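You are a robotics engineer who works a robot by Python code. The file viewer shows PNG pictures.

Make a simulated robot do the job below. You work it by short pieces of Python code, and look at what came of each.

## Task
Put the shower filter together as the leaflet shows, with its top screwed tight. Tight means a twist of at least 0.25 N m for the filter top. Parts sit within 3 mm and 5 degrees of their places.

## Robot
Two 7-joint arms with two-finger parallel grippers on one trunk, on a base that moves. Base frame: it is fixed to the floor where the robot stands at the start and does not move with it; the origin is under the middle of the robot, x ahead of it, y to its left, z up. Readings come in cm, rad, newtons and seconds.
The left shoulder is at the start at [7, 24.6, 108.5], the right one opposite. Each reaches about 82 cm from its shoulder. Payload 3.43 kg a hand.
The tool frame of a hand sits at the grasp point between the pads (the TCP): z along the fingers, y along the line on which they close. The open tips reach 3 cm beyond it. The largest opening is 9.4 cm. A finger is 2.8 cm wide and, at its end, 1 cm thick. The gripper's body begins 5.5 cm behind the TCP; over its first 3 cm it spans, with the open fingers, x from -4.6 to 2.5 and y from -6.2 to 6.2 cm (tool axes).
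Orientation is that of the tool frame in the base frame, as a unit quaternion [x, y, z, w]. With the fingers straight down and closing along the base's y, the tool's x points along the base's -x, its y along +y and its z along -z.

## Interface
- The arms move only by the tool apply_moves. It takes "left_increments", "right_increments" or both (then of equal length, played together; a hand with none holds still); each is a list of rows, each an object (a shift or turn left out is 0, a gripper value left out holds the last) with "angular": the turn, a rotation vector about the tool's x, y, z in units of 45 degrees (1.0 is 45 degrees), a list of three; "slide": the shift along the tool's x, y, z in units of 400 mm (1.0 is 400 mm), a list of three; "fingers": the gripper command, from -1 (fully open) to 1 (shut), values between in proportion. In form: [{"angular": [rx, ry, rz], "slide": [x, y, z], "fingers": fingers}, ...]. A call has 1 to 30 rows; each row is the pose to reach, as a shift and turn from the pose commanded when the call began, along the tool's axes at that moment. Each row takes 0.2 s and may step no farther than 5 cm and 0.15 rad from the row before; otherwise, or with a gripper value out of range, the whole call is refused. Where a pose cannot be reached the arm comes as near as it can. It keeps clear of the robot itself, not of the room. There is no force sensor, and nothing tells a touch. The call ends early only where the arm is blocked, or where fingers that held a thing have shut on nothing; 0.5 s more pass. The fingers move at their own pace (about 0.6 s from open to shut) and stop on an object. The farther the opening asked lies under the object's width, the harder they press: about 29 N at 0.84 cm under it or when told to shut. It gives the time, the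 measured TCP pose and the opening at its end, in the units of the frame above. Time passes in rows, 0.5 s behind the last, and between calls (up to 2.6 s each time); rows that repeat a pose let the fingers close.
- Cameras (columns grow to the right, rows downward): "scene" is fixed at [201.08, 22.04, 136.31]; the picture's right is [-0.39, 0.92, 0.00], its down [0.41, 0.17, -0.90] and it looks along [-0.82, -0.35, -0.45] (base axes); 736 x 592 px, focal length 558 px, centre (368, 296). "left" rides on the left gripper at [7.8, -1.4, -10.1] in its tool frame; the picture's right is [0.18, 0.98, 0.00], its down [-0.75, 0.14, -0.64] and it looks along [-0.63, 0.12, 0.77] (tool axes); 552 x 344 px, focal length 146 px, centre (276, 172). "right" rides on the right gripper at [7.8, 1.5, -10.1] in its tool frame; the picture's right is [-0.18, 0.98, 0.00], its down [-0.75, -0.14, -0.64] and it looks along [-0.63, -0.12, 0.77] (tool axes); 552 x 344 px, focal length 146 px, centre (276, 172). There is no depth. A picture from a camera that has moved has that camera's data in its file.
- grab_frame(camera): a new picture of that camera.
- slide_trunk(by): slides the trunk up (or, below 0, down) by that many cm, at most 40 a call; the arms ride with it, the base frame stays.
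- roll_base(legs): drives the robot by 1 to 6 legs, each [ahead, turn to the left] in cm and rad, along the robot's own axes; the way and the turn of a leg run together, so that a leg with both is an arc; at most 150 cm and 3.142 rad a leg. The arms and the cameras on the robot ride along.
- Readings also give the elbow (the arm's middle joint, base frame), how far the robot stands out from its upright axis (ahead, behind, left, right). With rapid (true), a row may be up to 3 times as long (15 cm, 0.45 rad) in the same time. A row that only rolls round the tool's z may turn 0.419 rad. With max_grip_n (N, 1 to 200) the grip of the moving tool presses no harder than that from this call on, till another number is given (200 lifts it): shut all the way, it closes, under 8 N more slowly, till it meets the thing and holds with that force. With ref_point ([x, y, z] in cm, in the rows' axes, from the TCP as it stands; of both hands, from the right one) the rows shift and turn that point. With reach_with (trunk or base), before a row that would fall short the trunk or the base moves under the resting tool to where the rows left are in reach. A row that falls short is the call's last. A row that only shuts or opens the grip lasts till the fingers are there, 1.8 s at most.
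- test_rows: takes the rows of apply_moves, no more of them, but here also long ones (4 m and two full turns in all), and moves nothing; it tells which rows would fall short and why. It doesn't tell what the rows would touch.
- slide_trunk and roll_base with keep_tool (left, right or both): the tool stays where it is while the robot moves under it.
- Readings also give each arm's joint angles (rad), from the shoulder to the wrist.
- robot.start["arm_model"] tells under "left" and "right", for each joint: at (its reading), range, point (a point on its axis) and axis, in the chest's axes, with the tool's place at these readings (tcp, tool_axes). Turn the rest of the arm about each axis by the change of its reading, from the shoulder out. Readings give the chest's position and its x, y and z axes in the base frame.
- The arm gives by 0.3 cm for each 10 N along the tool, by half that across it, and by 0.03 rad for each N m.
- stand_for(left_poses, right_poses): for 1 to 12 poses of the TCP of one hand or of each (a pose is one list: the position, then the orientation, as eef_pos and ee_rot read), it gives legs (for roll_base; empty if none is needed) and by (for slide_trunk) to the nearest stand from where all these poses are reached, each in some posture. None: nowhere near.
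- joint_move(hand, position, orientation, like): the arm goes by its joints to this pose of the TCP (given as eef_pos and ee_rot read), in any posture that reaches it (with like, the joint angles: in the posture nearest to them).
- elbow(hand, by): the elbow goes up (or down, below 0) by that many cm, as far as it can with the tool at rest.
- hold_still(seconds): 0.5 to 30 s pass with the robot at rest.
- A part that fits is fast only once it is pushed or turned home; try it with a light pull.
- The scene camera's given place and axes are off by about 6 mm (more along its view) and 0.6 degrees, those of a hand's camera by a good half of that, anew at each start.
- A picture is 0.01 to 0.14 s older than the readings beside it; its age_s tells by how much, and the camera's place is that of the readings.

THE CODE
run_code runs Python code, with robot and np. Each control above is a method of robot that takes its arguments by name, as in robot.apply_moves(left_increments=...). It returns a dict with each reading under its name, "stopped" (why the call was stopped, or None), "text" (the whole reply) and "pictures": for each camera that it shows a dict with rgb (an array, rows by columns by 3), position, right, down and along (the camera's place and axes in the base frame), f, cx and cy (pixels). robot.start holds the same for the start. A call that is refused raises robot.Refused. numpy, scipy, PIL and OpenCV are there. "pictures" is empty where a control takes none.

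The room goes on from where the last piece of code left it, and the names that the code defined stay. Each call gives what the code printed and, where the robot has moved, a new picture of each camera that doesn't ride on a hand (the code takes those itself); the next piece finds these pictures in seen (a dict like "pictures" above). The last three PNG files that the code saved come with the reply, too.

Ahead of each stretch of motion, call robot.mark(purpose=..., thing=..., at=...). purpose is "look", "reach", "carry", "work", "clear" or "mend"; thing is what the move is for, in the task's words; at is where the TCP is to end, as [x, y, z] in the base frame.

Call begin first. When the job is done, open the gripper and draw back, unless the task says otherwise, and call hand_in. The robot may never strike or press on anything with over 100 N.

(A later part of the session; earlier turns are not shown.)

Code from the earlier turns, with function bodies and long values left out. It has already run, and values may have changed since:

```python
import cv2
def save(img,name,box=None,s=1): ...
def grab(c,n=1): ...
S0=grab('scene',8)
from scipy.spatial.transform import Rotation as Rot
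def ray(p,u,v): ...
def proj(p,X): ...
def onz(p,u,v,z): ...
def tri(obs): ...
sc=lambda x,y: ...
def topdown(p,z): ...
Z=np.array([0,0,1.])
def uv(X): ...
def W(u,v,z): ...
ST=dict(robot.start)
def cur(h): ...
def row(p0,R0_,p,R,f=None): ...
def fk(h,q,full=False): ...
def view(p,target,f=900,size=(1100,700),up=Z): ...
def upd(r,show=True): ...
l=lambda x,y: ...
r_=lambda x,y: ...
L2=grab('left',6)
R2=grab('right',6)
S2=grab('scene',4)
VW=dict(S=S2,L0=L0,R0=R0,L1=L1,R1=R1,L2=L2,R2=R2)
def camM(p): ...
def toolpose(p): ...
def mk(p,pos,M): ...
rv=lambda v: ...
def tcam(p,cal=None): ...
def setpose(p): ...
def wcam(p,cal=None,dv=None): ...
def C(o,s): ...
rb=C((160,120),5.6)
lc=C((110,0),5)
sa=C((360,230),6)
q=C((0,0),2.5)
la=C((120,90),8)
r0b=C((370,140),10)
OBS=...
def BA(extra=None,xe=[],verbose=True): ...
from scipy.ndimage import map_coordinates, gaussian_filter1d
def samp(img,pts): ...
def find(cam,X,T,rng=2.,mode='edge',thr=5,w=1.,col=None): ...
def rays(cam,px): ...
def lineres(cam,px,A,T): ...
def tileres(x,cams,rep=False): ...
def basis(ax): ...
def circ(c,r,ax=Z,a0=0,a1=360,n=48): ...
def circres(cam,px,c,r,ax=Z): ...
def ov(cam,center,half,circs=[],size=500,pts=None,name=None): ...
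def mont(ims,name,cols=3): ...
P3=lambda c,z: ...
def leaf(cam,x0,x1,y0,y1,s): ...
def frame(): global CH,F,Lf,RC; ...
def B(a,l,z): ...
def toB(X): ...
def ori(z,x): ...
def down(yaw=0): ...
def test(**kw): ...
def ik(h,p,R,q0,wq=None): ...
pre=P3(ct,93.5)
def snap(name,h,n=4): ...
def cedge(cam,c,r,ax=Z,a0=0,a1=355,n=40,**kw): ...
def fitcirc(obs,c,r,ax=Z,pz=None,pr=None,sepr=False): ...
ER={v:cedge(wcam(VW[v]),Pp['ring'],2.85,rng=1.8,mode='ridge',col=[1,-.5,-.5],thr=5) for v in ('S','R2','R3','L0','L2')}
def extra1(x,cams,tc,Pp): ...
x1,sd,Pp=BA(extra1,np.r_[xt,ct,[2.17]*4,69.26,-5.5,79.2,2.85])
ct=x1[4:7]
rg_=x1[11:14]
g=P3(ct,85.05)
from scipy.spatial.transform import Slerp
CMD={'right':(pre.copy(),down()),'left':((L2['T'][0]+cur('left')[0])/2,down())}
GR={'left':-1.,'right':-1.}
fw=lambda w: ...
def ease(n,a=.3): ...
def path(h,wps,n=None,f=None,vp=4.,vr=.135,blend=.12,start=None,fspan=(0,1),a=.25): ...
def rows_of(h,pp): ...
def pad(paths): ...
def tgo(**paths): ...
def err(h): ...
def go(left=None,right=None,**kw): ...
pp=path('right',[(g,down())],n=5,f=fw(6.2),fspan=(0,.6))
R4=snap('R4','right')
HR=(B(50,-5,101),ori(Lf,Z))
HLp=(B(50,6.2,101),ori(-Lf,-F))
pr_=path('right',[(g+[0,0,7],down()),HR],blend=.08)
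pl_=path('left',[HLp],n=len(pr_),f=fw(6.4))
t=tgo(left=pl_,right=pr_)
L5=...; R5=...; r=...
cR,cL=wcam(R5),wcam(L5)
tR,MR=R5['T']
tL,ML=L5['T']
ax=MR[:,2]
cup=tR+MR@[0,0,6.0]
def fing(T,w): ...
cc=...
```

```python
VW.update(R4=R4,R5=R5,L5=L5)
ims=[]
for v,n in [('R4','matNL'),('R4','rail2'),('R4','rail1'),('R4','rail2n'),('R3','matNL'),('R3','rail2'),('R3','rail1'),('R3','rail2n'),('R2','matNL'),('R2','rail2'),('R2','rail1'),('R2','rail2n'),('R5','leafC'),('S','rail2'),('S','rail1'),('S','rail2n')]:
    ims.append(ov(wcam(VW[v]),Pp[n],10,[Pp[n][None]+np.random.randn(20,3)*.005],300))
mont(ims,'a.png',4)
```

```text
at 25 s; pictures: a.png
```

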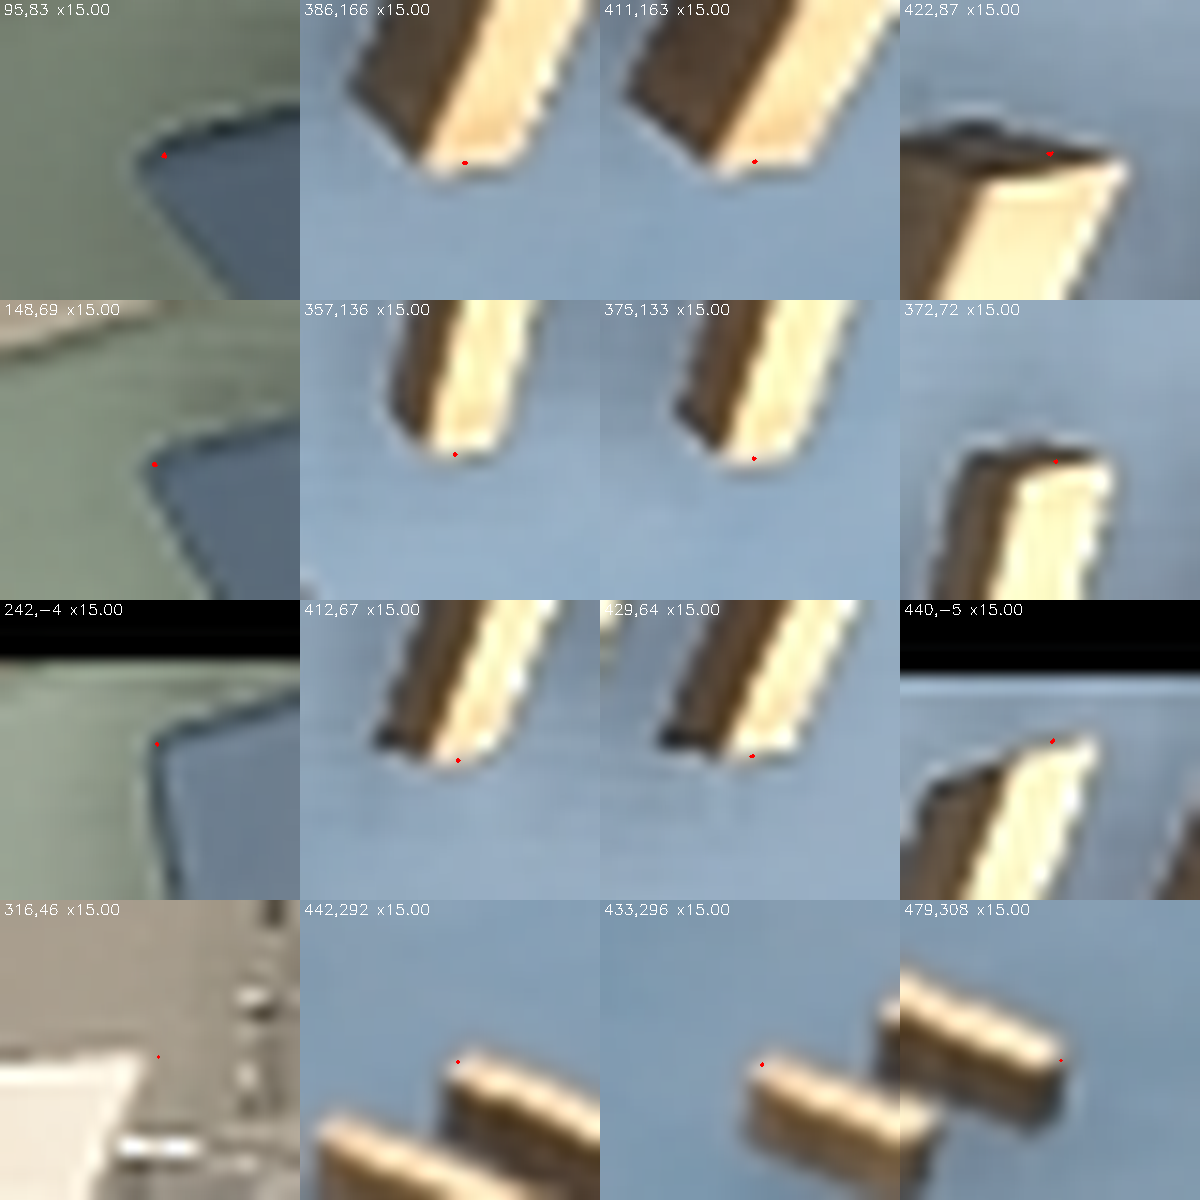

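```python
k=lambda x0,y0,x,y:(x0+(x%300)/15,y0+(y%300)/15)
OBS['matNL'].update(R4=k(95,83,138,168),R3=k(148,69,146,468),R2=k(242,-4,158,745),L5=(335+392/6,20/6)); OBS['matNL'].pop('L0')
OBS['rail2'].update(R4=k(386,166,467,171),R3=k(357,136,461,455),R2=k(412,67,461,762),S=k(442,292,460,1062),L5=(335+892/6,919/6))
OBS['rail1'].update(R4=k(411,163,760,171),R3=k(375,133,756,463),R2=k(429,64,759,757),S=k(433,296,765,1066),L5=(335+1124/6,1031/6))
OBS['rail2n'].update(R4=k(422,87,1058,172),R3=k(372,72,1064,465),R2=k(440,-5,1054,748),S=k(479,308,1054,1059))
OBS['leafC'].update(R5=k(316,46,143,1054))
OBS.pop('tabNL')
Ei=cedge(cL,cup+ML@[-.08,0,0],1.55,ax,rng=1.5,thr=3); Eo=cedge(cL,cup+ML@[-.08,0,0],2.11,ax,rng=1.5,thr=5)
e1,e2,_=basis(ax); a_up=np.degrees(np.arctan2(MR[:,0]@e2,MR[:,0]@e1))
EoR=cedge(cR,cup,2.1,ax,a_up-60,a_up+60,16,rng=1.5,thr=5)
ER['L5']=cedge(cL,rg_,2.68,rng=1.8,mode='ridge',col=[1,-.5,-.5],thr=5)
def extra2(x,cams,tc,Pp):
    return np.concatenate([extra1(x,cams,tc,Pp),circres(cams['L5'],Eo,x[15:18],x[18],ax)/.6,circres(cams['R5'],EoR,x[15:18],x[18],ax)/.6,[(x[18]-2.11)/.03]])
x2,sd,Pp=BA(extra2,np.r_[x1,cup,2.11]); print(x2,sd)
def TP(p):
    t,M=p['T'];dv=p.get('dv',np.zeros(6)); return t+dv[:3],rv(dv[3:])@M
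for p in (R5,L5):
    t,M=TP(p); print(p['dv'],M.T@(x2[15:18]-t),'true-cmd',t-CMD[p['hand']][0])
t,M=TP(R4);print('R4',t,R4['dv'],'mat',Pp['matNL'][2])
cL=wcam(L5);cR=wcam(R5);cup=x2[15:18]
print(fitcirc([(cL,Ei)],cup,1.55,ax,pz=(cup@ax,.01)))
mont([ov(cL,cup,25,[(cup,x2[18],ax)],700,np.vstack([Ei,Eo])),ov(cR,cup,25,[(cup,x2[18],ax)],700,EoR)],'a.png',2)
```

```text
Traceback (most recent call last):
  File "code24", line 15, in <module>
    x2,sd,Pp=BA(extra2,np.r_[x1,cup,2.11]); print(x2,sd)
             ~~^^^^^^^^^^^^^^^^^^^^^^^^^^^
  File "code12", line 85, in BA
    s=least_squares(f,x0,loss='soft_l1',f_scale=1.5,x_scale='jac',max_nfev=40)
  File "code12", line 82, in f
    res.append(np.array([Pp['matNL'][2]-Pp['matFR'][2],Pp['matNL'][2]-Pp['matM'][2],Pp['tabNL'][2]-Pp['tabFR'][2],Pp['rail1'][2]-Pp['rail2'][2],Pp['rail2n'][2]-Pp['rail2'][2]])/.03)
                                                                                    ~~^^^^^^^^^
KeyError: 'tabNL'
at 25 s; pictures: none, as the robot has not moved
```

```python
OBS['tabNL']=dict(S=sa(1430,369),L0=la(1325,360),R0=r0b(912,78))
x2,sd,Pp=BA(extra2,np.r_[x1,cup,2.11]); print(x2,sd)
def TP(p):
    t,M=p['T'];dv=p.get('dv',np.zeros(6)); return t+dv[:3],rv(dv[3:])@M
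for p in (R5,L5):
    t,M=TP(p); print(p['dv'],M.T@(x2[15:18]-t),'true-cmd',t-CMD[p['hand']][0])
t,M=TP(R4);print('R4',t,R4['dv'],'mat',Pp['matNL'][2])
cL=wcam(L5);cR=wcam(R5);cup=x2[15:18]
print(fitcirc([(cL,Ei)],cup,1.55,ax,pz=(cup@ax,.01)))
mont([ov(cL,cup,25,[(cup,x2[18],ax)],700,np.vstack([Ei,Eo])),ov(cR,cup,25,[(cup,x2[18],ax)],700,EoR)],'a.png',2)
```

```text
matFR L0 [-0.823  0.232]
matFR R0 [0.658 0.45 ]
matFR L2 [-0.347  0.706]
wood S [0.262 0.962]
matM R1 [-0.655  0.907]
leafB L2 [-0.931 -0.35 ]
leafB R1 [-0.101  0.679]
leafA L2 [0.347 0.997]
leafC L2 [ 0.056 -0.869]
s2 right -1 [0.69  0.045]
hc right -1 [-0.038  0.638]
hc left 1 [-0.125  0.617]
tf left 1 [-0.716  0.557]
cost 113.42994566608384 920
left [-0.154  0.016  0.103] [-2.618  6.844 -0.74 ] sd [0.046 0.022 0.05 ] [0.785 0.923 1.012]
right [ 0.225 -0.028 -0.138] [ 4.024  8.245 -4.73 ] sd [0.047 0.022 0.052] [0.702 0.832 1.021]
scene [0.932 0.219 0.324] [ 0.347  3.406 10.757] sd [0.264 0.268 0.244] [2.063 1.513 1.752]
matNL [70.835 22.265 79.133]
matFR [ 54.005 -15.793  79.106]
tabFR [ 50.367 -18.653  77.78 ]
wood [ 53.187 -21.776  79.503]
matM [134.463  -5.736  79.122]
rail2 [93.061 -4.896 80.321]
rail1 [95.811 -6.103 80.328]
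rail2n [97.055  4.297 80.322]
leafB [127.793 -27.611  78.293]
leafA [169.351 -33.091  78.348]
leafC [125.823 -42.434 104.496]
tabNL [68.027 24.604 77.786]
{'s1': array([ 2.44 ,  3.88 , -6.476]), 's2': array([ 2.351,  2.147, -6.414]), 'hc': array([ 2.281,  4.727, -5.559]), 'tn': array([1.359, 4.779, 2.892]), 'tf': array([-1.357,  4.779,  2.885])}
[-36.347 -31.274   0.004  45.196  82.341   8.473  85.611   2.206   2.175   2.18    2.245  69.274  -5.575  79.432   2.676  89.163  -7.139 100.974   2.118] [0.08  0.083 0.001 0.032 0.04  0.042 0.061 0.037 0.014 0.016 0.04  0.044 0.04  0.058 0.012 0.144 0.045 0.049 0.02 ]
[-0.01  -0.019 -0.006  0.     0.    -0.   ] [-0.06  -0.025  5.994] true-cmd [0.075 0.002 0.066]
[ 0.004  0.096 -0.059  0.    -0.001 -0.001] [0.124 0.101 5.129] true-cmd [-0.035 -0.054  0.088]
R4 [82.322  8.561 85.022] [ 0.026 -0.015 -0.049 -0.    -0.     0.   ] mat 79.1325162166751
(array([ 89.188,  -7.083, 101.048,   1.493]), np.float64(0.04312895158742037))
at 25 s; pictures: a.png
```

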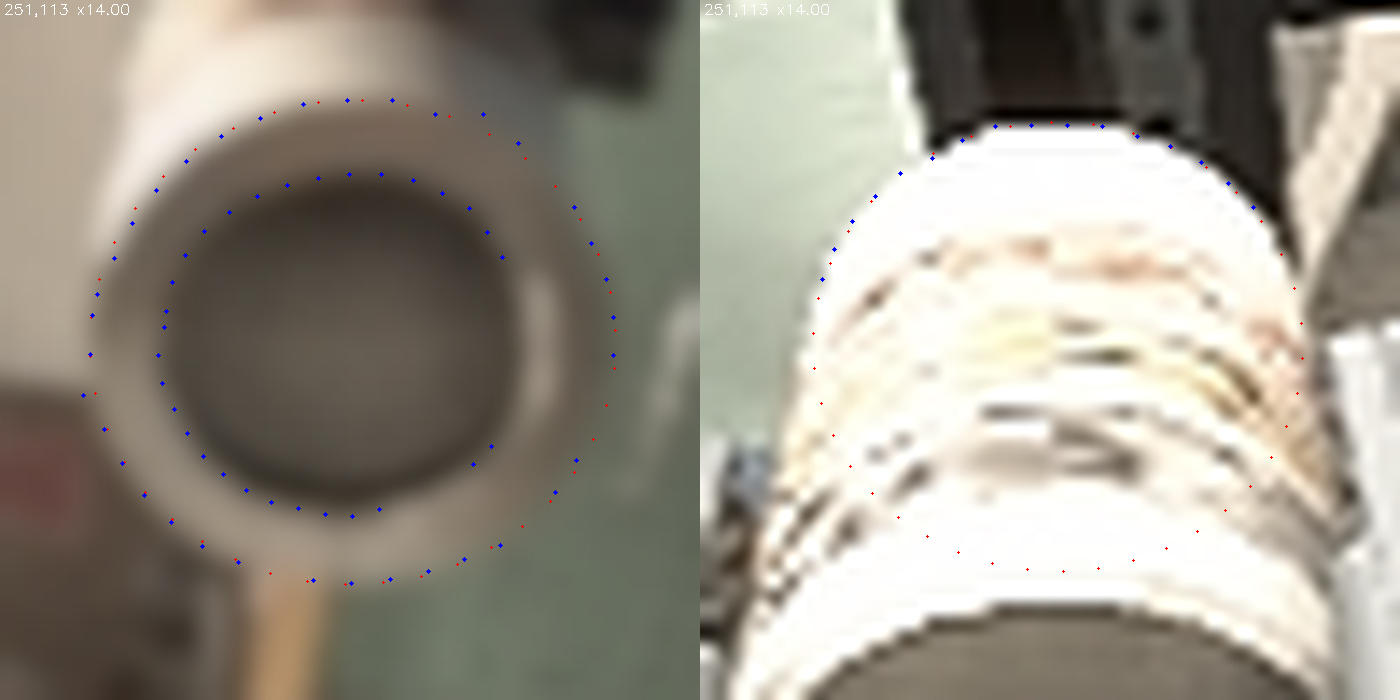

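```python
p0,Rl=CMD['left']; p1=p0+Rl.apply([.1,.09,3.25]); R1_=Rot.from_rotvec([0,0,.006])*Rl
robot.mark(purpose='reach',thing='filter cartridge',at=list(p1))
r=go(left=path('left',[(p1,R1_)],n=4,f=fw(5.4))+[(p1,R1_,1)])
R6=snap('R6','right');L6=snap('L6','left',8)
print('rel axis',L6['T'][1].T@R6['T'][1][:,2],'cup in left',L6['T'][1].T@(R6['T'][0]+R6['T'][1]@[-.06,0,5.98]-L6['T'][0]))
ov(tcam(L6),(276,140),50,[([0,0,1.9],2.12),([0,0,8.35],2.15)],900,name='a.png'); ov(tcam(R6),(276,135),60,[([-.06,0,5.99],2.12)],900,name='b.png')
```

```text
left at [ 90.92  -8.01 100.88] err [ 0.019 -0.129 -0.03 ] [ 2. -0. -2.] w 4.21 q [1.986, 0.764, 0.841, 1.798, 0.97, -0.958, -0.415]
rows 5 t 27.0 stopped None chest [108.3, 38.96, 108.44] ["left joints allow a turn about the tool's z of: [3.665, -3.491]"]
rel axis [-0.001  0.008 -1.   ] cup in left [0.066 0.015 1.998]
at 27 s; pictures: scene, a.png, b.png
```

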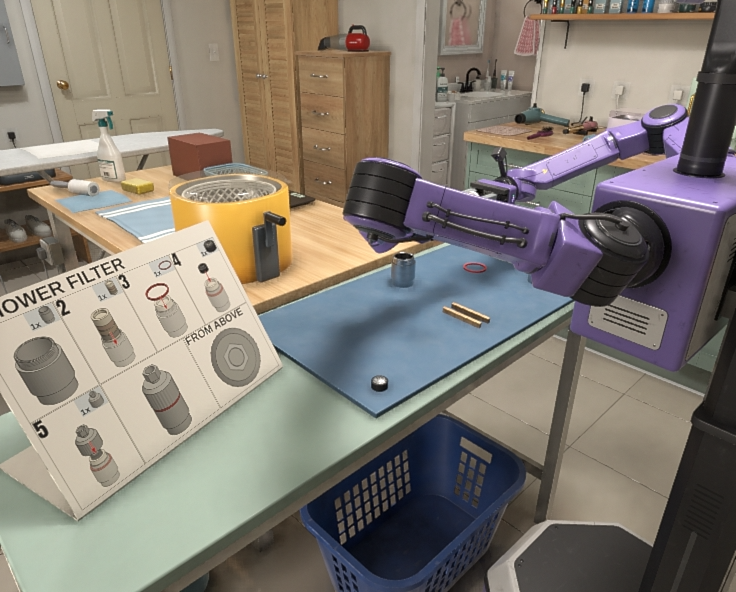

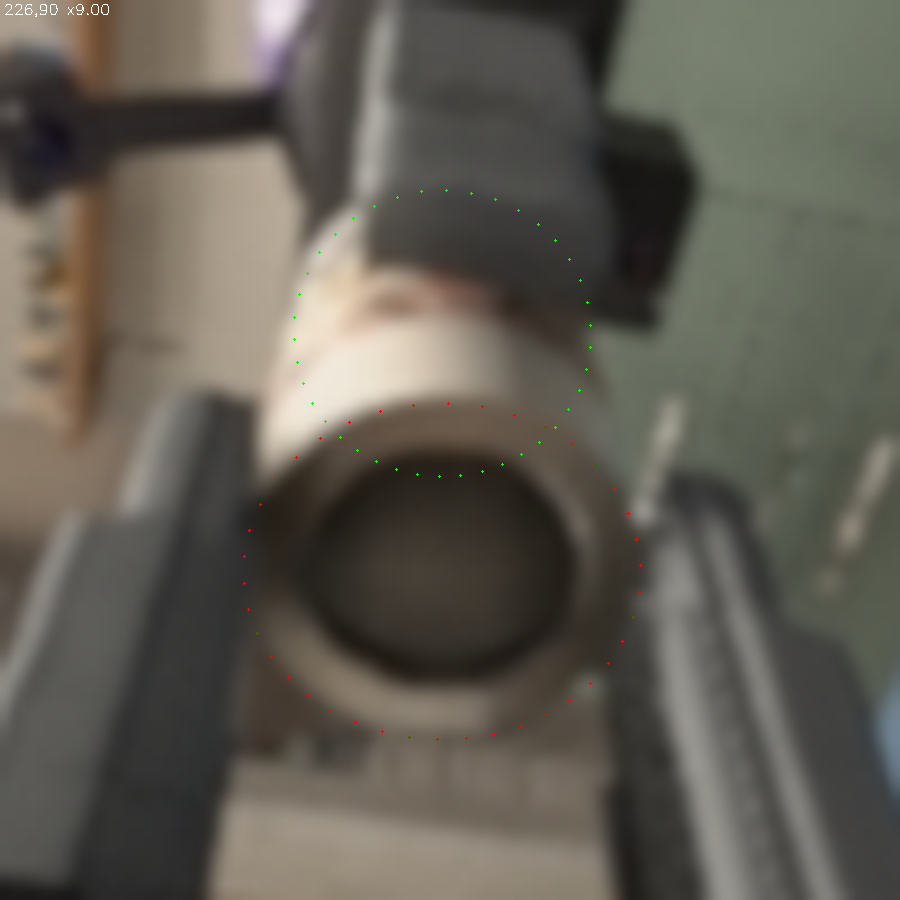

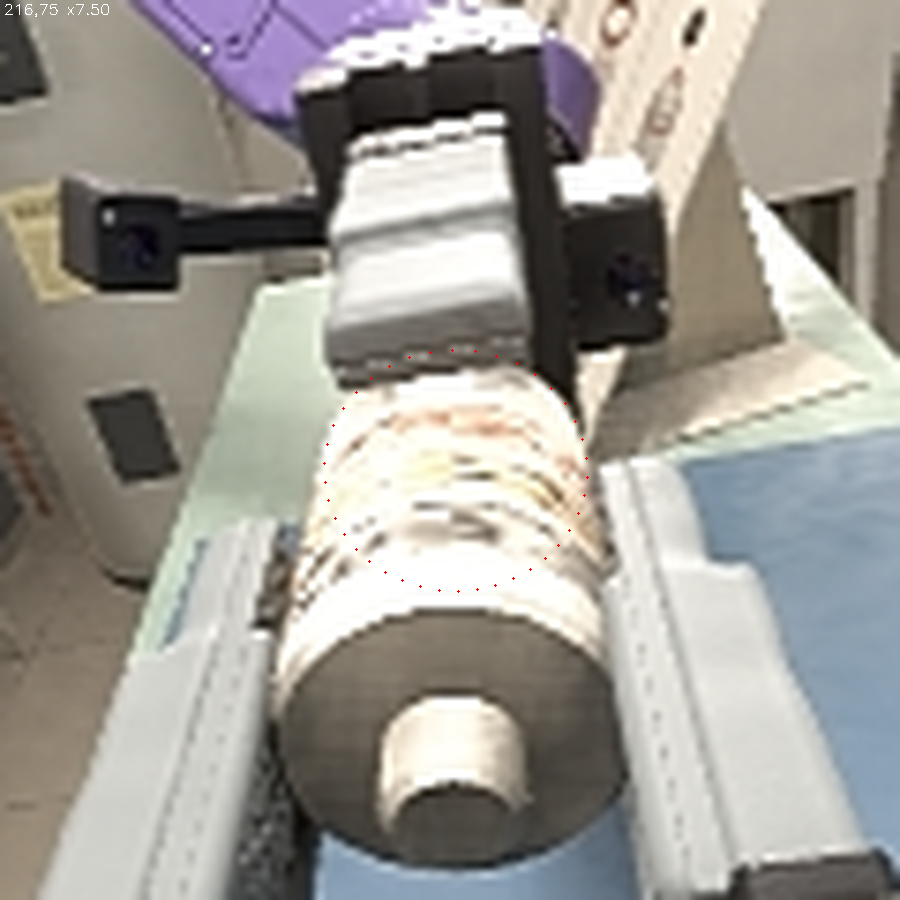

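```python
ck=tri([(wcam(R2),*q(1308,562)),(wcam(S2),282,221),(wcam(R5),*q(974,224))]);print('crank',toB(ck[0]),ck[1])
bt=tri([(wcam(S2),*sa(263,156)),(wcam(R2),*rb(1380,224)),(wcam(L2),*lc(516,581))])[0]
EB={v:cedge(wcam(VW[v]),bt,2.22,rng=1.2,thr=8) for v in ('S','R2','L2')}
xb,e=fitcirc([(wcam(VW[v]),EB[v]) for v in EB],bt,2.22,sepr=True);print(bt,xb,e); bt=xb[:3]
LT=(P3(bt,bt[2]+1.6+8.35),down())
RT=(P3(rg_,89),down())
p0,Rr=CMD['right']
pr_=[(p0,Rr,fw(7.6))]+path('right',[(p0-6*Lf,Rr),RT],start=(p0,Rr,fw(7.6)),blend=.05)
pl_=[(*CMD['left'],1)]*6+path('left',[LT],n=len(pr_)-6)
t=tgo(left=pl_,right=pr_); print(len(pr_),t)
if t.startswith('every') and toB(ck[0])[0]>73:
    robot.mark(purpose='carry',thing='filter cartridge',at=list(P3(bt,bt[2]+3)))
    r=go(left=pl_,right=pr_)
    R7=snap('R7','right');L7=snap('L7','left',8); S7=snap('S7','scene')
    def cart(p,off=(0,0,1.9)):
        t,M=TP(p); o=np.array(off); return [(t+M@o,2.12,M[:,2]),(t+M@(o+[0,0,6.5]),2.14,M[:,2]),(t+M@(o+[0,0,7.7]),.75,M[:,2])]
    cc=cart(L7)+[(bt,2.25),(bt-[0,0,1.35],2.9)]
    ims=[ov(wcam(p),bt+[0,0,2],hh,c_,500) for c_ in (cc,[]) for p,hh in ((L7,32),(R7,45),(S7,24))]
    mont(ims,'a.png'); save(R7['rgb'],'b.png',None,2.5); save(L7['rgb'],'c.png',None,2.5)
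```

```text
crank [77.784 26.275 96.649] [array([ 0.248, -0.512]), array([0.049, 0.004]), array([ 0.633, -0.357])]
[ 85.632 -19.358  86.221] [ 85.536 -19.404  86.271   2.107  -0.058   0.031   0.012] 0.18755453002746528
24 every row is in reach
left at [ 85.44 -19.6   96.18] err [-0.096 -0.196 -0.041] [-1.  2.  1.] w 4.21 q [2.112, -0.276, 0.3, 0.764, 0.346, -1.587, 0.888]
right at [69.23 -5.69 88.97] err [-0.036 -0.122 -0.03 ] [ 3. -1. -1.] w 7.56 q [2.21, 0.354, 0.593, 1.489, -0.459, -1.23, 0.948]
rows 24 t 32.7 stopped None chest [108.29, 38.96, 108.45] ["left joints allow a turn about the tool's z of: [4.363, -1.222]", "right joints allow a turn about the tool's z of: [2.793, -4.363]"]
at 33 s; pictures: scene, a.png, b.png, c.png
```

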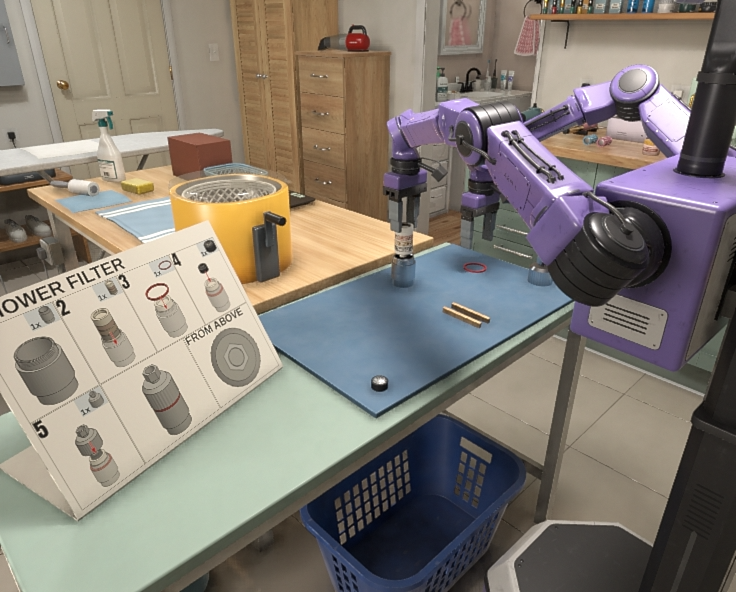

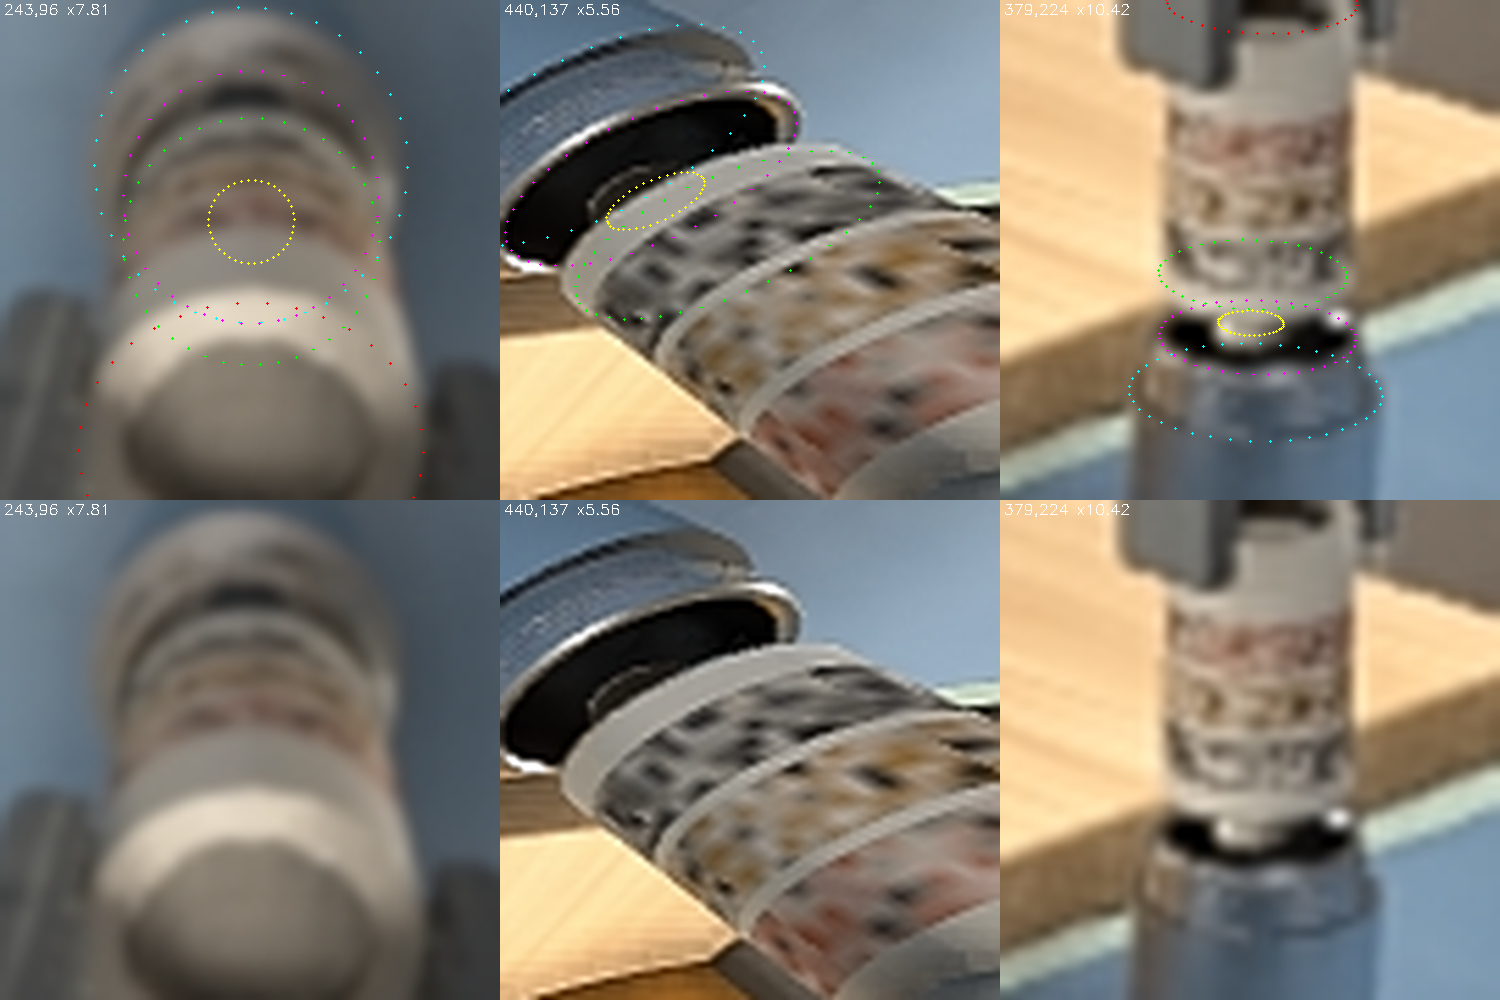

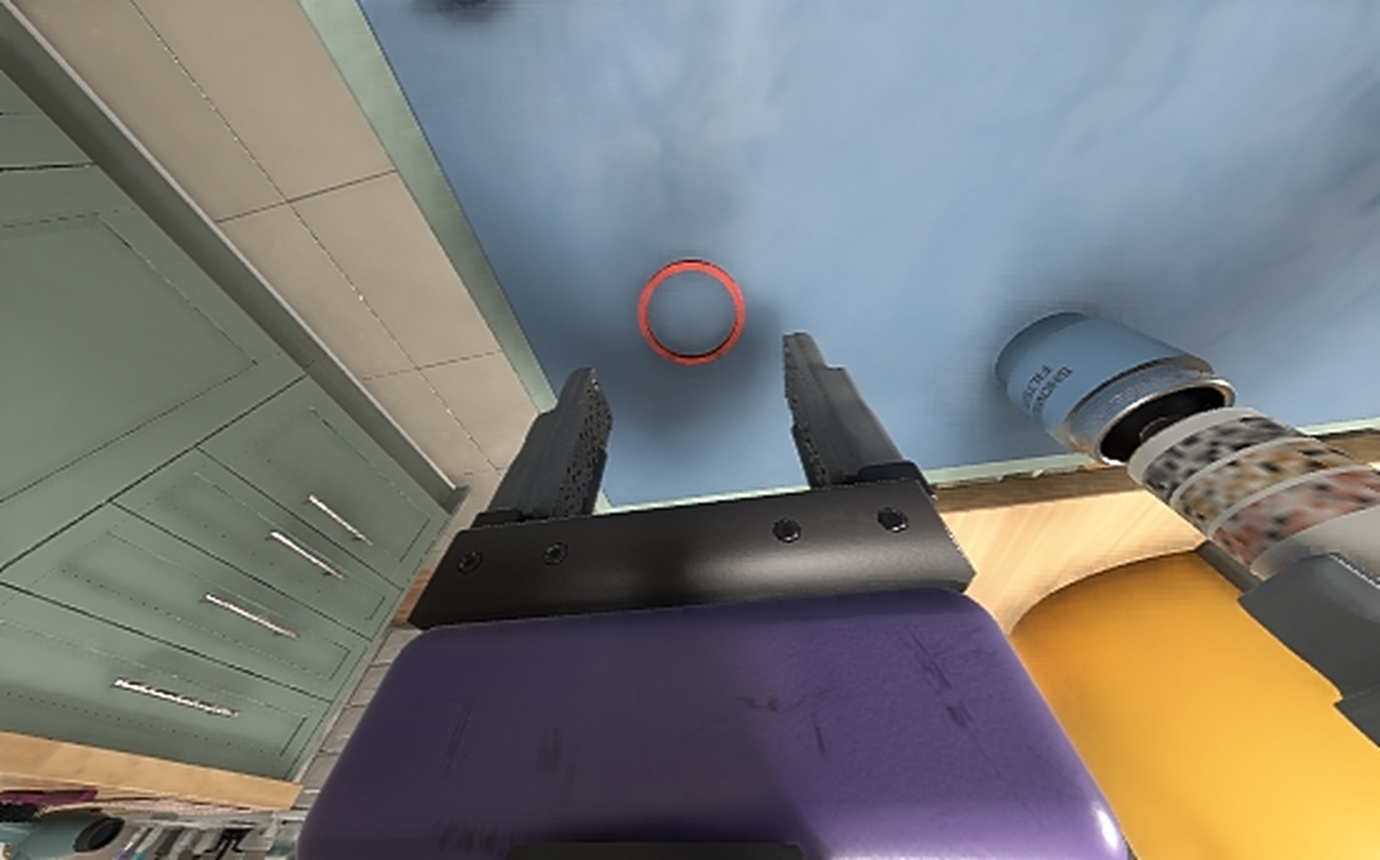

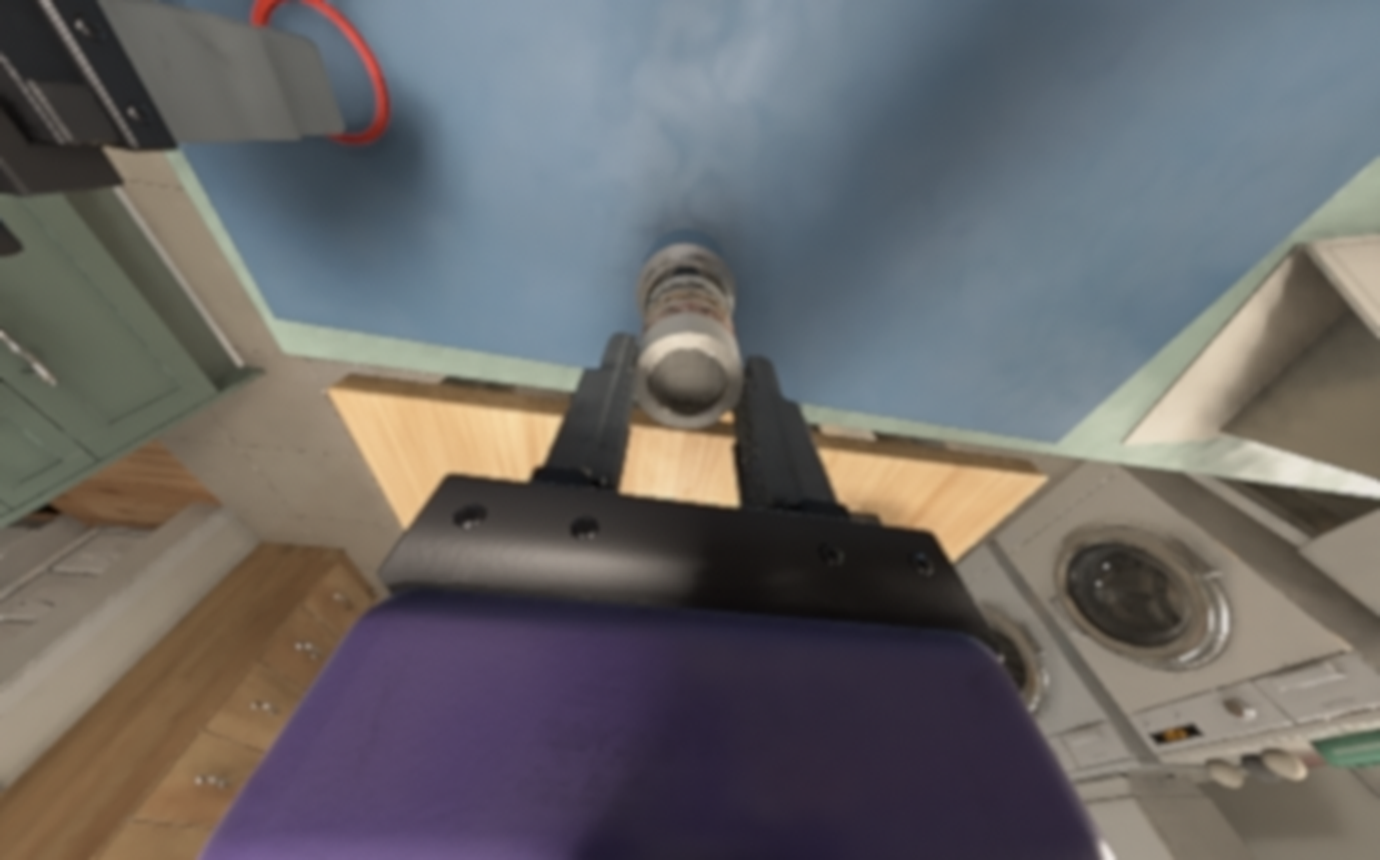

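```python
def side(cam,c,z0,z1,hw=4,s=70):
    d=P3(c,0)-P3(cam['position'],0); d/=np.linalg.norm(d); rr=np.cross(d,Z)
    xs_=(np.arange(int(2*hw*s))+.5)/s-hw; zs=z1-(np.arange(int((z1-z0)*s))+.5)/s
    xx,zz=np.meshgrid(xs_,zs); m=(proj(cam,P3(c,0)+xx[...,None]*rr+zz[...,None]*Z)-.5).astype(np.float32)
    return cv2.remap(cam['rgb'],m[...,0],m[...,1],cv2.INTER_CUBIC),xs_,zs,rr
def sideimg(cam,c,z0,z1,hw=4,s=70,marks=()):
    im,xs_,zs,rr=side(cam,c,z0,z1,hw,s)
    for m in marks:
        for sg in (-1,1): im[::8,int((sg*m+hw)*s)]=(255,0,0)
    for z in range(int(z0)+1,int(z1)+1):
        y=int((z1-z)*s); cv2.line(im,(0,y),(15,y),(255,255,0)); cv2.putText(im,str(z),(16,y+5),0,.45,(255,255,0))
    return im
def sil(cam,c,za,zb,r,rng=.3):
    im,xs_,zs,rr=side(cam,c,za,zb,r+1.2,100); lin=(im/255.)**2.2
    g=np.linalg.norm(gaussian_filter1d(lin.mean(0),4,axis=0,order=1),axis=1); e=[]
    for sg in (-1,1):
        m=np.abs(xs_-sg*r)<rng; e.append(xs_[m][g[m].argmax()])
    return round((e[0]+e[1])/2,3),round((e[1]-e[0])/2,3)
cR,cS,cL=wcam(R7),wcam(S7),wcam(L7)
mont([sideimg(c,bt,77,95,4,60,(2.15,2.9)) for c in (cR,cS)],'a.png',2)
for n,c in (('R',cR),('S',cS)):
    print(n,side(c,bt,80,81)[3])
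    for za,zb,rr in ((79.2,80.2,2.55),(81,82,2.9),(82,83,2.9),(83,84.5,2.9),(85.6,86.2,2.5),(88,89,2.15),(89,90,2.15),(90,91,2.15),(91,92,2.15)): print(za,zb,sil(c,bt,za,zb,rr))
```

```text
R [-0.867 -0.499  0.   ]
79.2 80.2 (np.float64(-0.03), np.float64(2.645))
81 82 (np.float64(0.135), np.float64(2.9))
82 83 (np.float64(-0.005), np.float64(2.76))
83 84.5 (np.float64(0.16), np.float64(2.925))
85.6 86.2 (np.float64(0.03), np.float64(2.275))
88 89 (np.float64(0.145), np.float64(2.16))
89 90 (np.float64(0.195), np.float64(2.1))
90 91 (np.float64(0.075), np.float64(2.22))
91 92 (np.float64(0.22), np.float64(2.075))
S [-0.337  0.942  0.   ]
79.2 80.2 (np.float64(0.155), np.float64(2.41))
81 82 (np.float64(0.005), np.float64(2.9))
82 83 (np.float64(0.015), np.float64(2.88))
83 84.5 (np.float64(0.035), np.float64(2.87))
85.6 86.2 (np.float64(0.1), np.float64(2.425))
88 89 (np.float64(-0.055), np.float64(2.17))
89 90 (np.float64(-0.075), np.float64(2.19))
90 91 (np.float64(-0.085), np.float64(2.17))
91 92 (np.float64(-0.085), np.float64(2.16))
at 33 s; pictures: a.png
```

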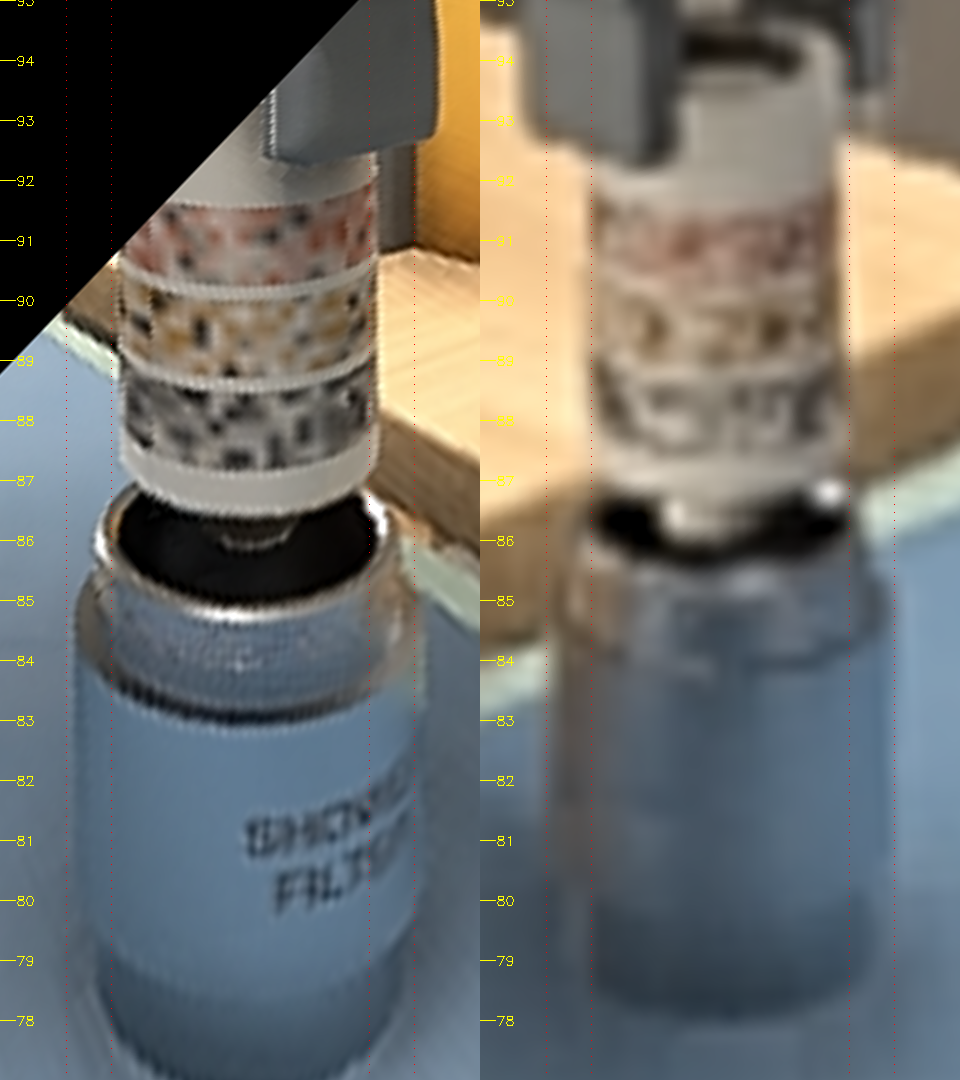

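```python
p0,Rl=CMD['left']; d=np.array([-.045,.08,0])
robot.mark(purpose='carry',thing='filter cartridge',at=list(P3(p0+d,89.4)))
r=go(left=[(p0+d+[0,0,-z],Rl,1) for z in (.5,1.1,1.6,1.95,2.2)])
R8=snap('R8','right');S8=snap('S8','scene')
mont([sideimg(wcam(c),bt,77,95,4,60,(2.15,2.9)) for c in (R8,S8)],'a.png',2)
for p in (R8,S8): print([sil(wcam(p),bt,*a) for a in ((81,82,2.9),(83,84.5,2.9),(88,89,2.15),(89,90,2.15))])
```

```text
left at [ 85.46 -19.42  93.9 ] err [-0.031 -0.096 -0.121] [-3.  1.  1.] w 4.21 q [2.08, -0.269, 0.325, 0.785, 0.281, -1.529, 0.883]
rows 5 t 34.2 stopped None chest [108.3, 38.95, 108.49] ["left joints allow a turn about the tool's z of: [4.363, -1.396]"]
[(np.float64(0.165), np.float64(2.9)), (np.float64(0.17), np.float64(2.925)), (np.float64(0.165), np.float64(2.18)), (np.float64(0.165), np.float64(2.17))]
[(np.float64(-0.025), np.float64(2.93)), (np.float64(0.04), np.float64(2.875)), (np.float64(-0.075), np.float64(2.08)), (np.float64(0.0), np.float64(2.175))]
at 34 s; pictures: scene, a.png
```

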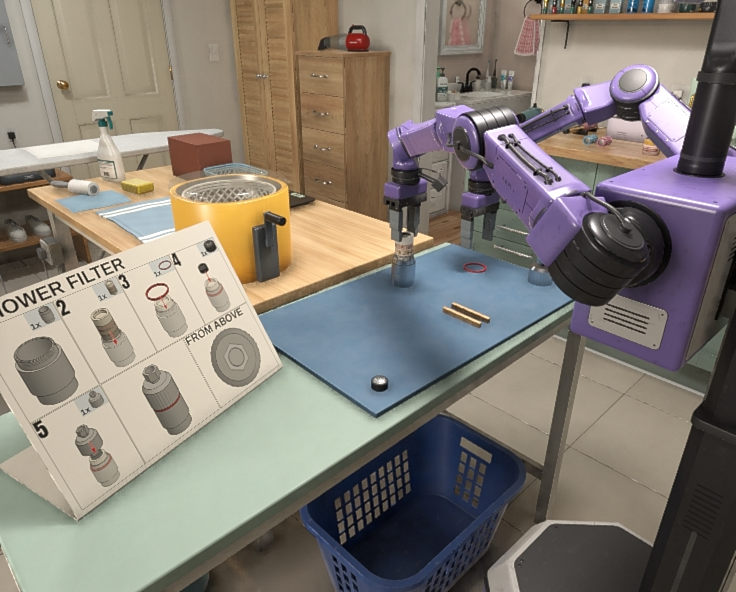

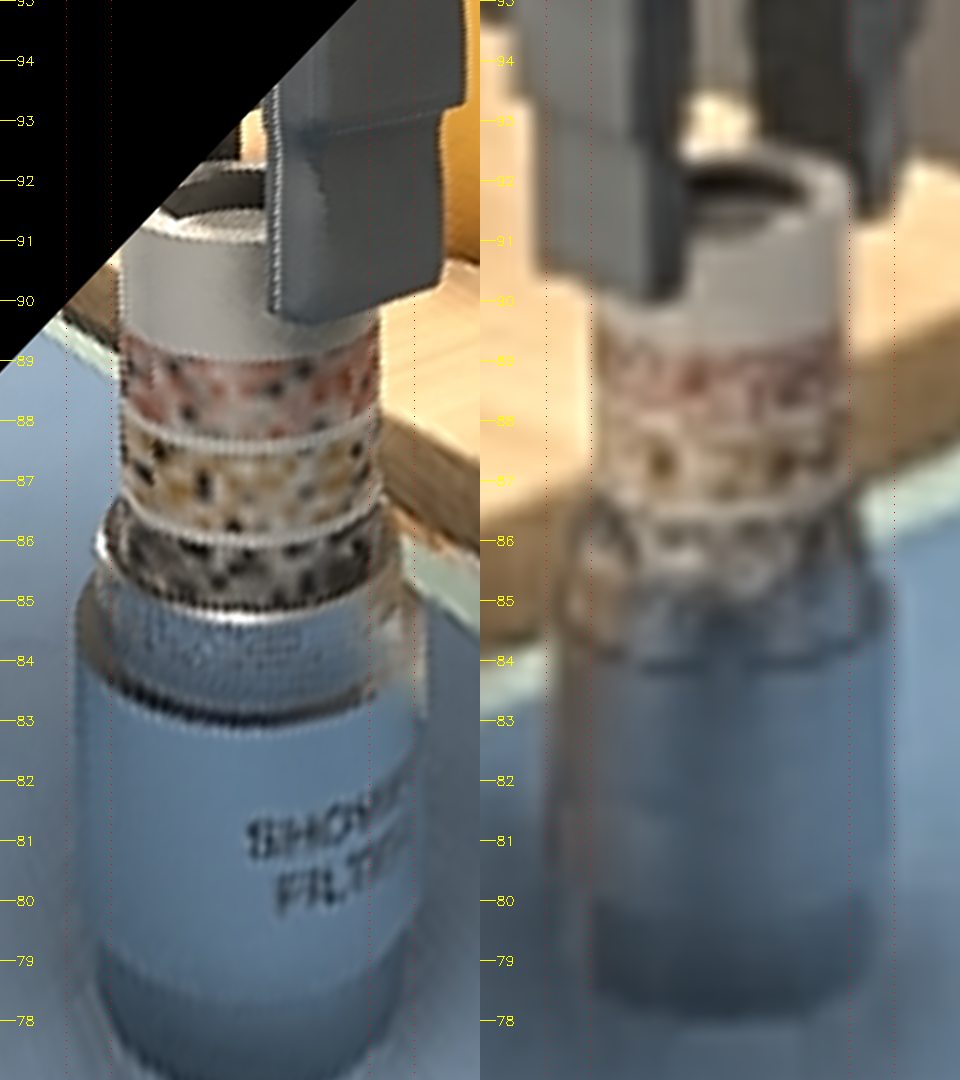

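```python
def shift(a,b,box):
    x0,y0,x1,y1=box; A=cv2.cvtColor(a['rgb'],cv2.COLOR_RGB2GRAY).astype(np.float32); Bm=cv2.cvtColor(b['rgb'],cv2.COLOR_RGB2GRAY).astype(np.float32)
    M=np.float32([[1,0,x0],[0,1,y0]]); c,M=cv2.findTransformECC(A[y0:y1,x0:x1],Bm,M,cv2.MOTION_TRANSLATION,(3,100,1e-5),None,1); return round(c,3),M[:,2]-[x0,y0]
print('body text',shift(R7,R8,(405,142,435,168)),'ring',shift(R7,R8,(250,100,302,150)),R7['T'][0],R8['T'][0])
p0,Rl=CMD['left']
r=go(left=[(P3(p0,z),Rl,1) for z in (93.4,92.4,91.4,90.6,90.0,89.6,89.35,89.2)])
R9=snap('R9','right');S9=snap('S9','scene');L9=snap('L9','left',6)
print('body text',shift(R8,R9,(405,142,435,168)),'in hand',shift(L7,L9,(258,135,296,168)),L9['T'][0])
mont([sideimg(wcam(c),bt,77,92,4,70,(2.15,2.9)) for c in (R9,S9)],'a.png',2)
mont([ov(tcam(p),(276,140),45,[([0,0,1.9],2.12)],630) for p in (L7,L9)],'b.png',2)
```

```text
body text (0.934, array([-0.554, -0.135])) ring (0.988, array([-0.309, -0.002])) [69.198 -5.673 88.927] [69.213 -5.684 88.942]
left at [ 85.61 -19.41  89.72] err [ 0.119 -0.086  0.52 ] [-6.  1.  1.] w 4.21 q [2.018, -0.278, 0.297, 0.805, 0.243, -1.422, 0.843]
rows 8 t 36.1 stopped None chest [108.31, 39.07, 108.44] ["left joints allow a turn about the tool's z of: [4.189, -1.222]"]
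body text (0.917, array([-0.523,  0.232])) in hand (0.973, array([-0.244, -0.017])) [ 85.47  -19.431  89.705]
at 36 s; pictures: scene, a.png, b.png
```

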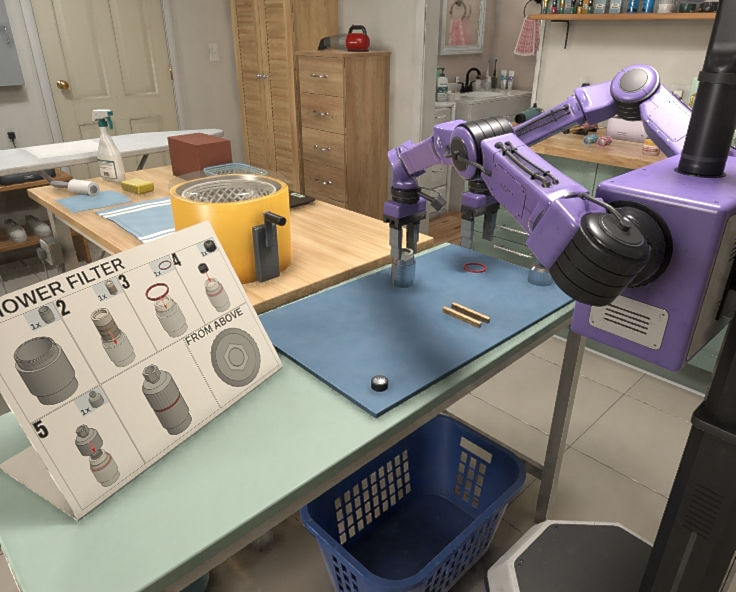

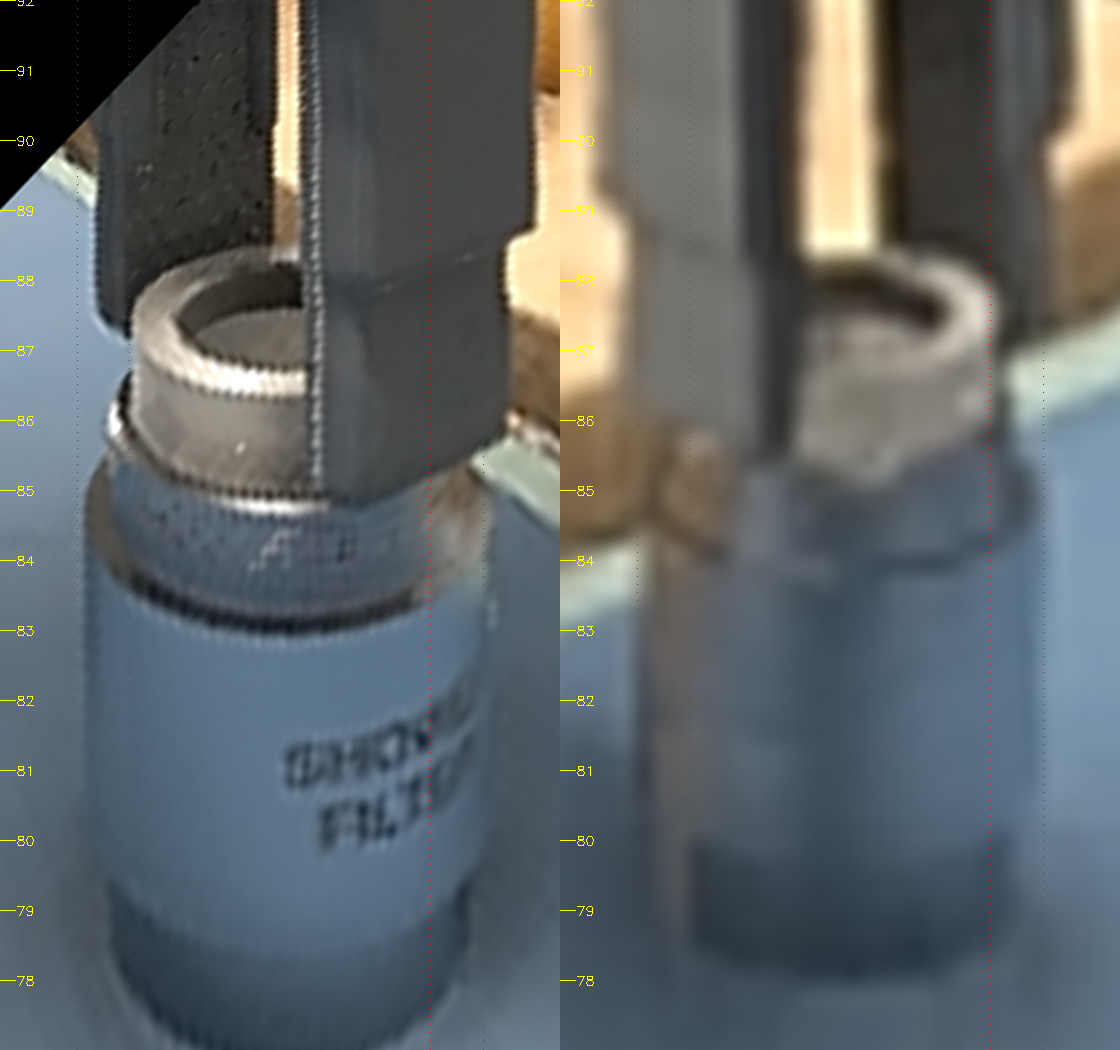

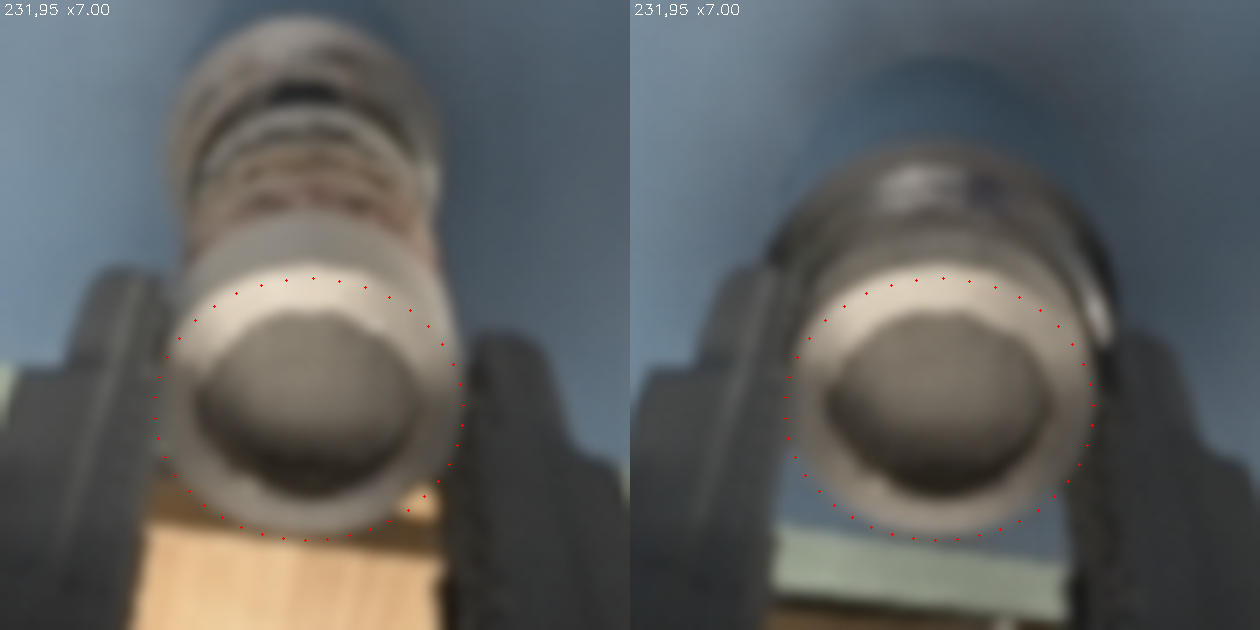

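```python
bc_=bt+np.linalg.solve([[-.867,-.499,0],[-.337,.942,0],[0,0,1]],[.12,.02,0]); print(bc_)
cR=wcam(R9)
def prof(c,zb=79.1): return [(P3(c,zb),2.6),(P3(c,zb+5.8),2.9),(P3(c,zb+7.1),2.52),(P3(c,zb+8.45),2.15)]
vv=view(cR,P3(bc_,84),1900,(700,900)); vs_=view(wcam(S9),P3(bc_,84),9500,(700,900))
def draw(v,cs):
    im=v['rgb'].copy()
    for k_,c in enumerate(cs):
        for a in proj(v,circ(*c,n=61)[0]): cv2.circle(im,(int(a[0]),int(a[1])),1,[(255,0,0),(0,255,0),(255,255,0),(255,0,255),(0,255,255)][k_%5],-1)
    return im
mont([draw(vv,prof(bc_,78.95)),draw(vs_,prof(bc_))],'a.png',2)
# leaflet panels with the same profile
def lpanel(cx,ybot,sc_,el=31,hs=((0,2.55),(5.8,2.9),(7.1,2.52),(8.45,2.15))):
    s=70/sc_; x0=cx-250/s; y0=ybot-760/s
    im=leaf(wcam(S0),x0,x0+520/s,y0,y0+820/s,s)[:800,:500].copy(); e=np.radians(el)
    for k_,(h,r) in enumerate(hs):
        for a in np.linspace(0,6.28,60): cv2.circle(im,(int(250+70*r*np.cos(a)),int(760-70*(2.55*np.sin(e)+h*np.cos(e)+r*np.sin(e)*np.sin(a)))),1,[(255,0,0),(0,160,0),(0,0,255),(255,0,255),(0,150,150)][k_%5],-1)
    return im
mont([lpanel(298/50,4+586/50,52.5/50),lpanel(11+757/50,4+586/50,36.8/50),lpanel(11+1264/50,4+585/50,32.6/50)],'b.png',3)
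```

```text
[ 85.411 -19.428  86.271]
at 36 s; pictures: a.png, b.png
```

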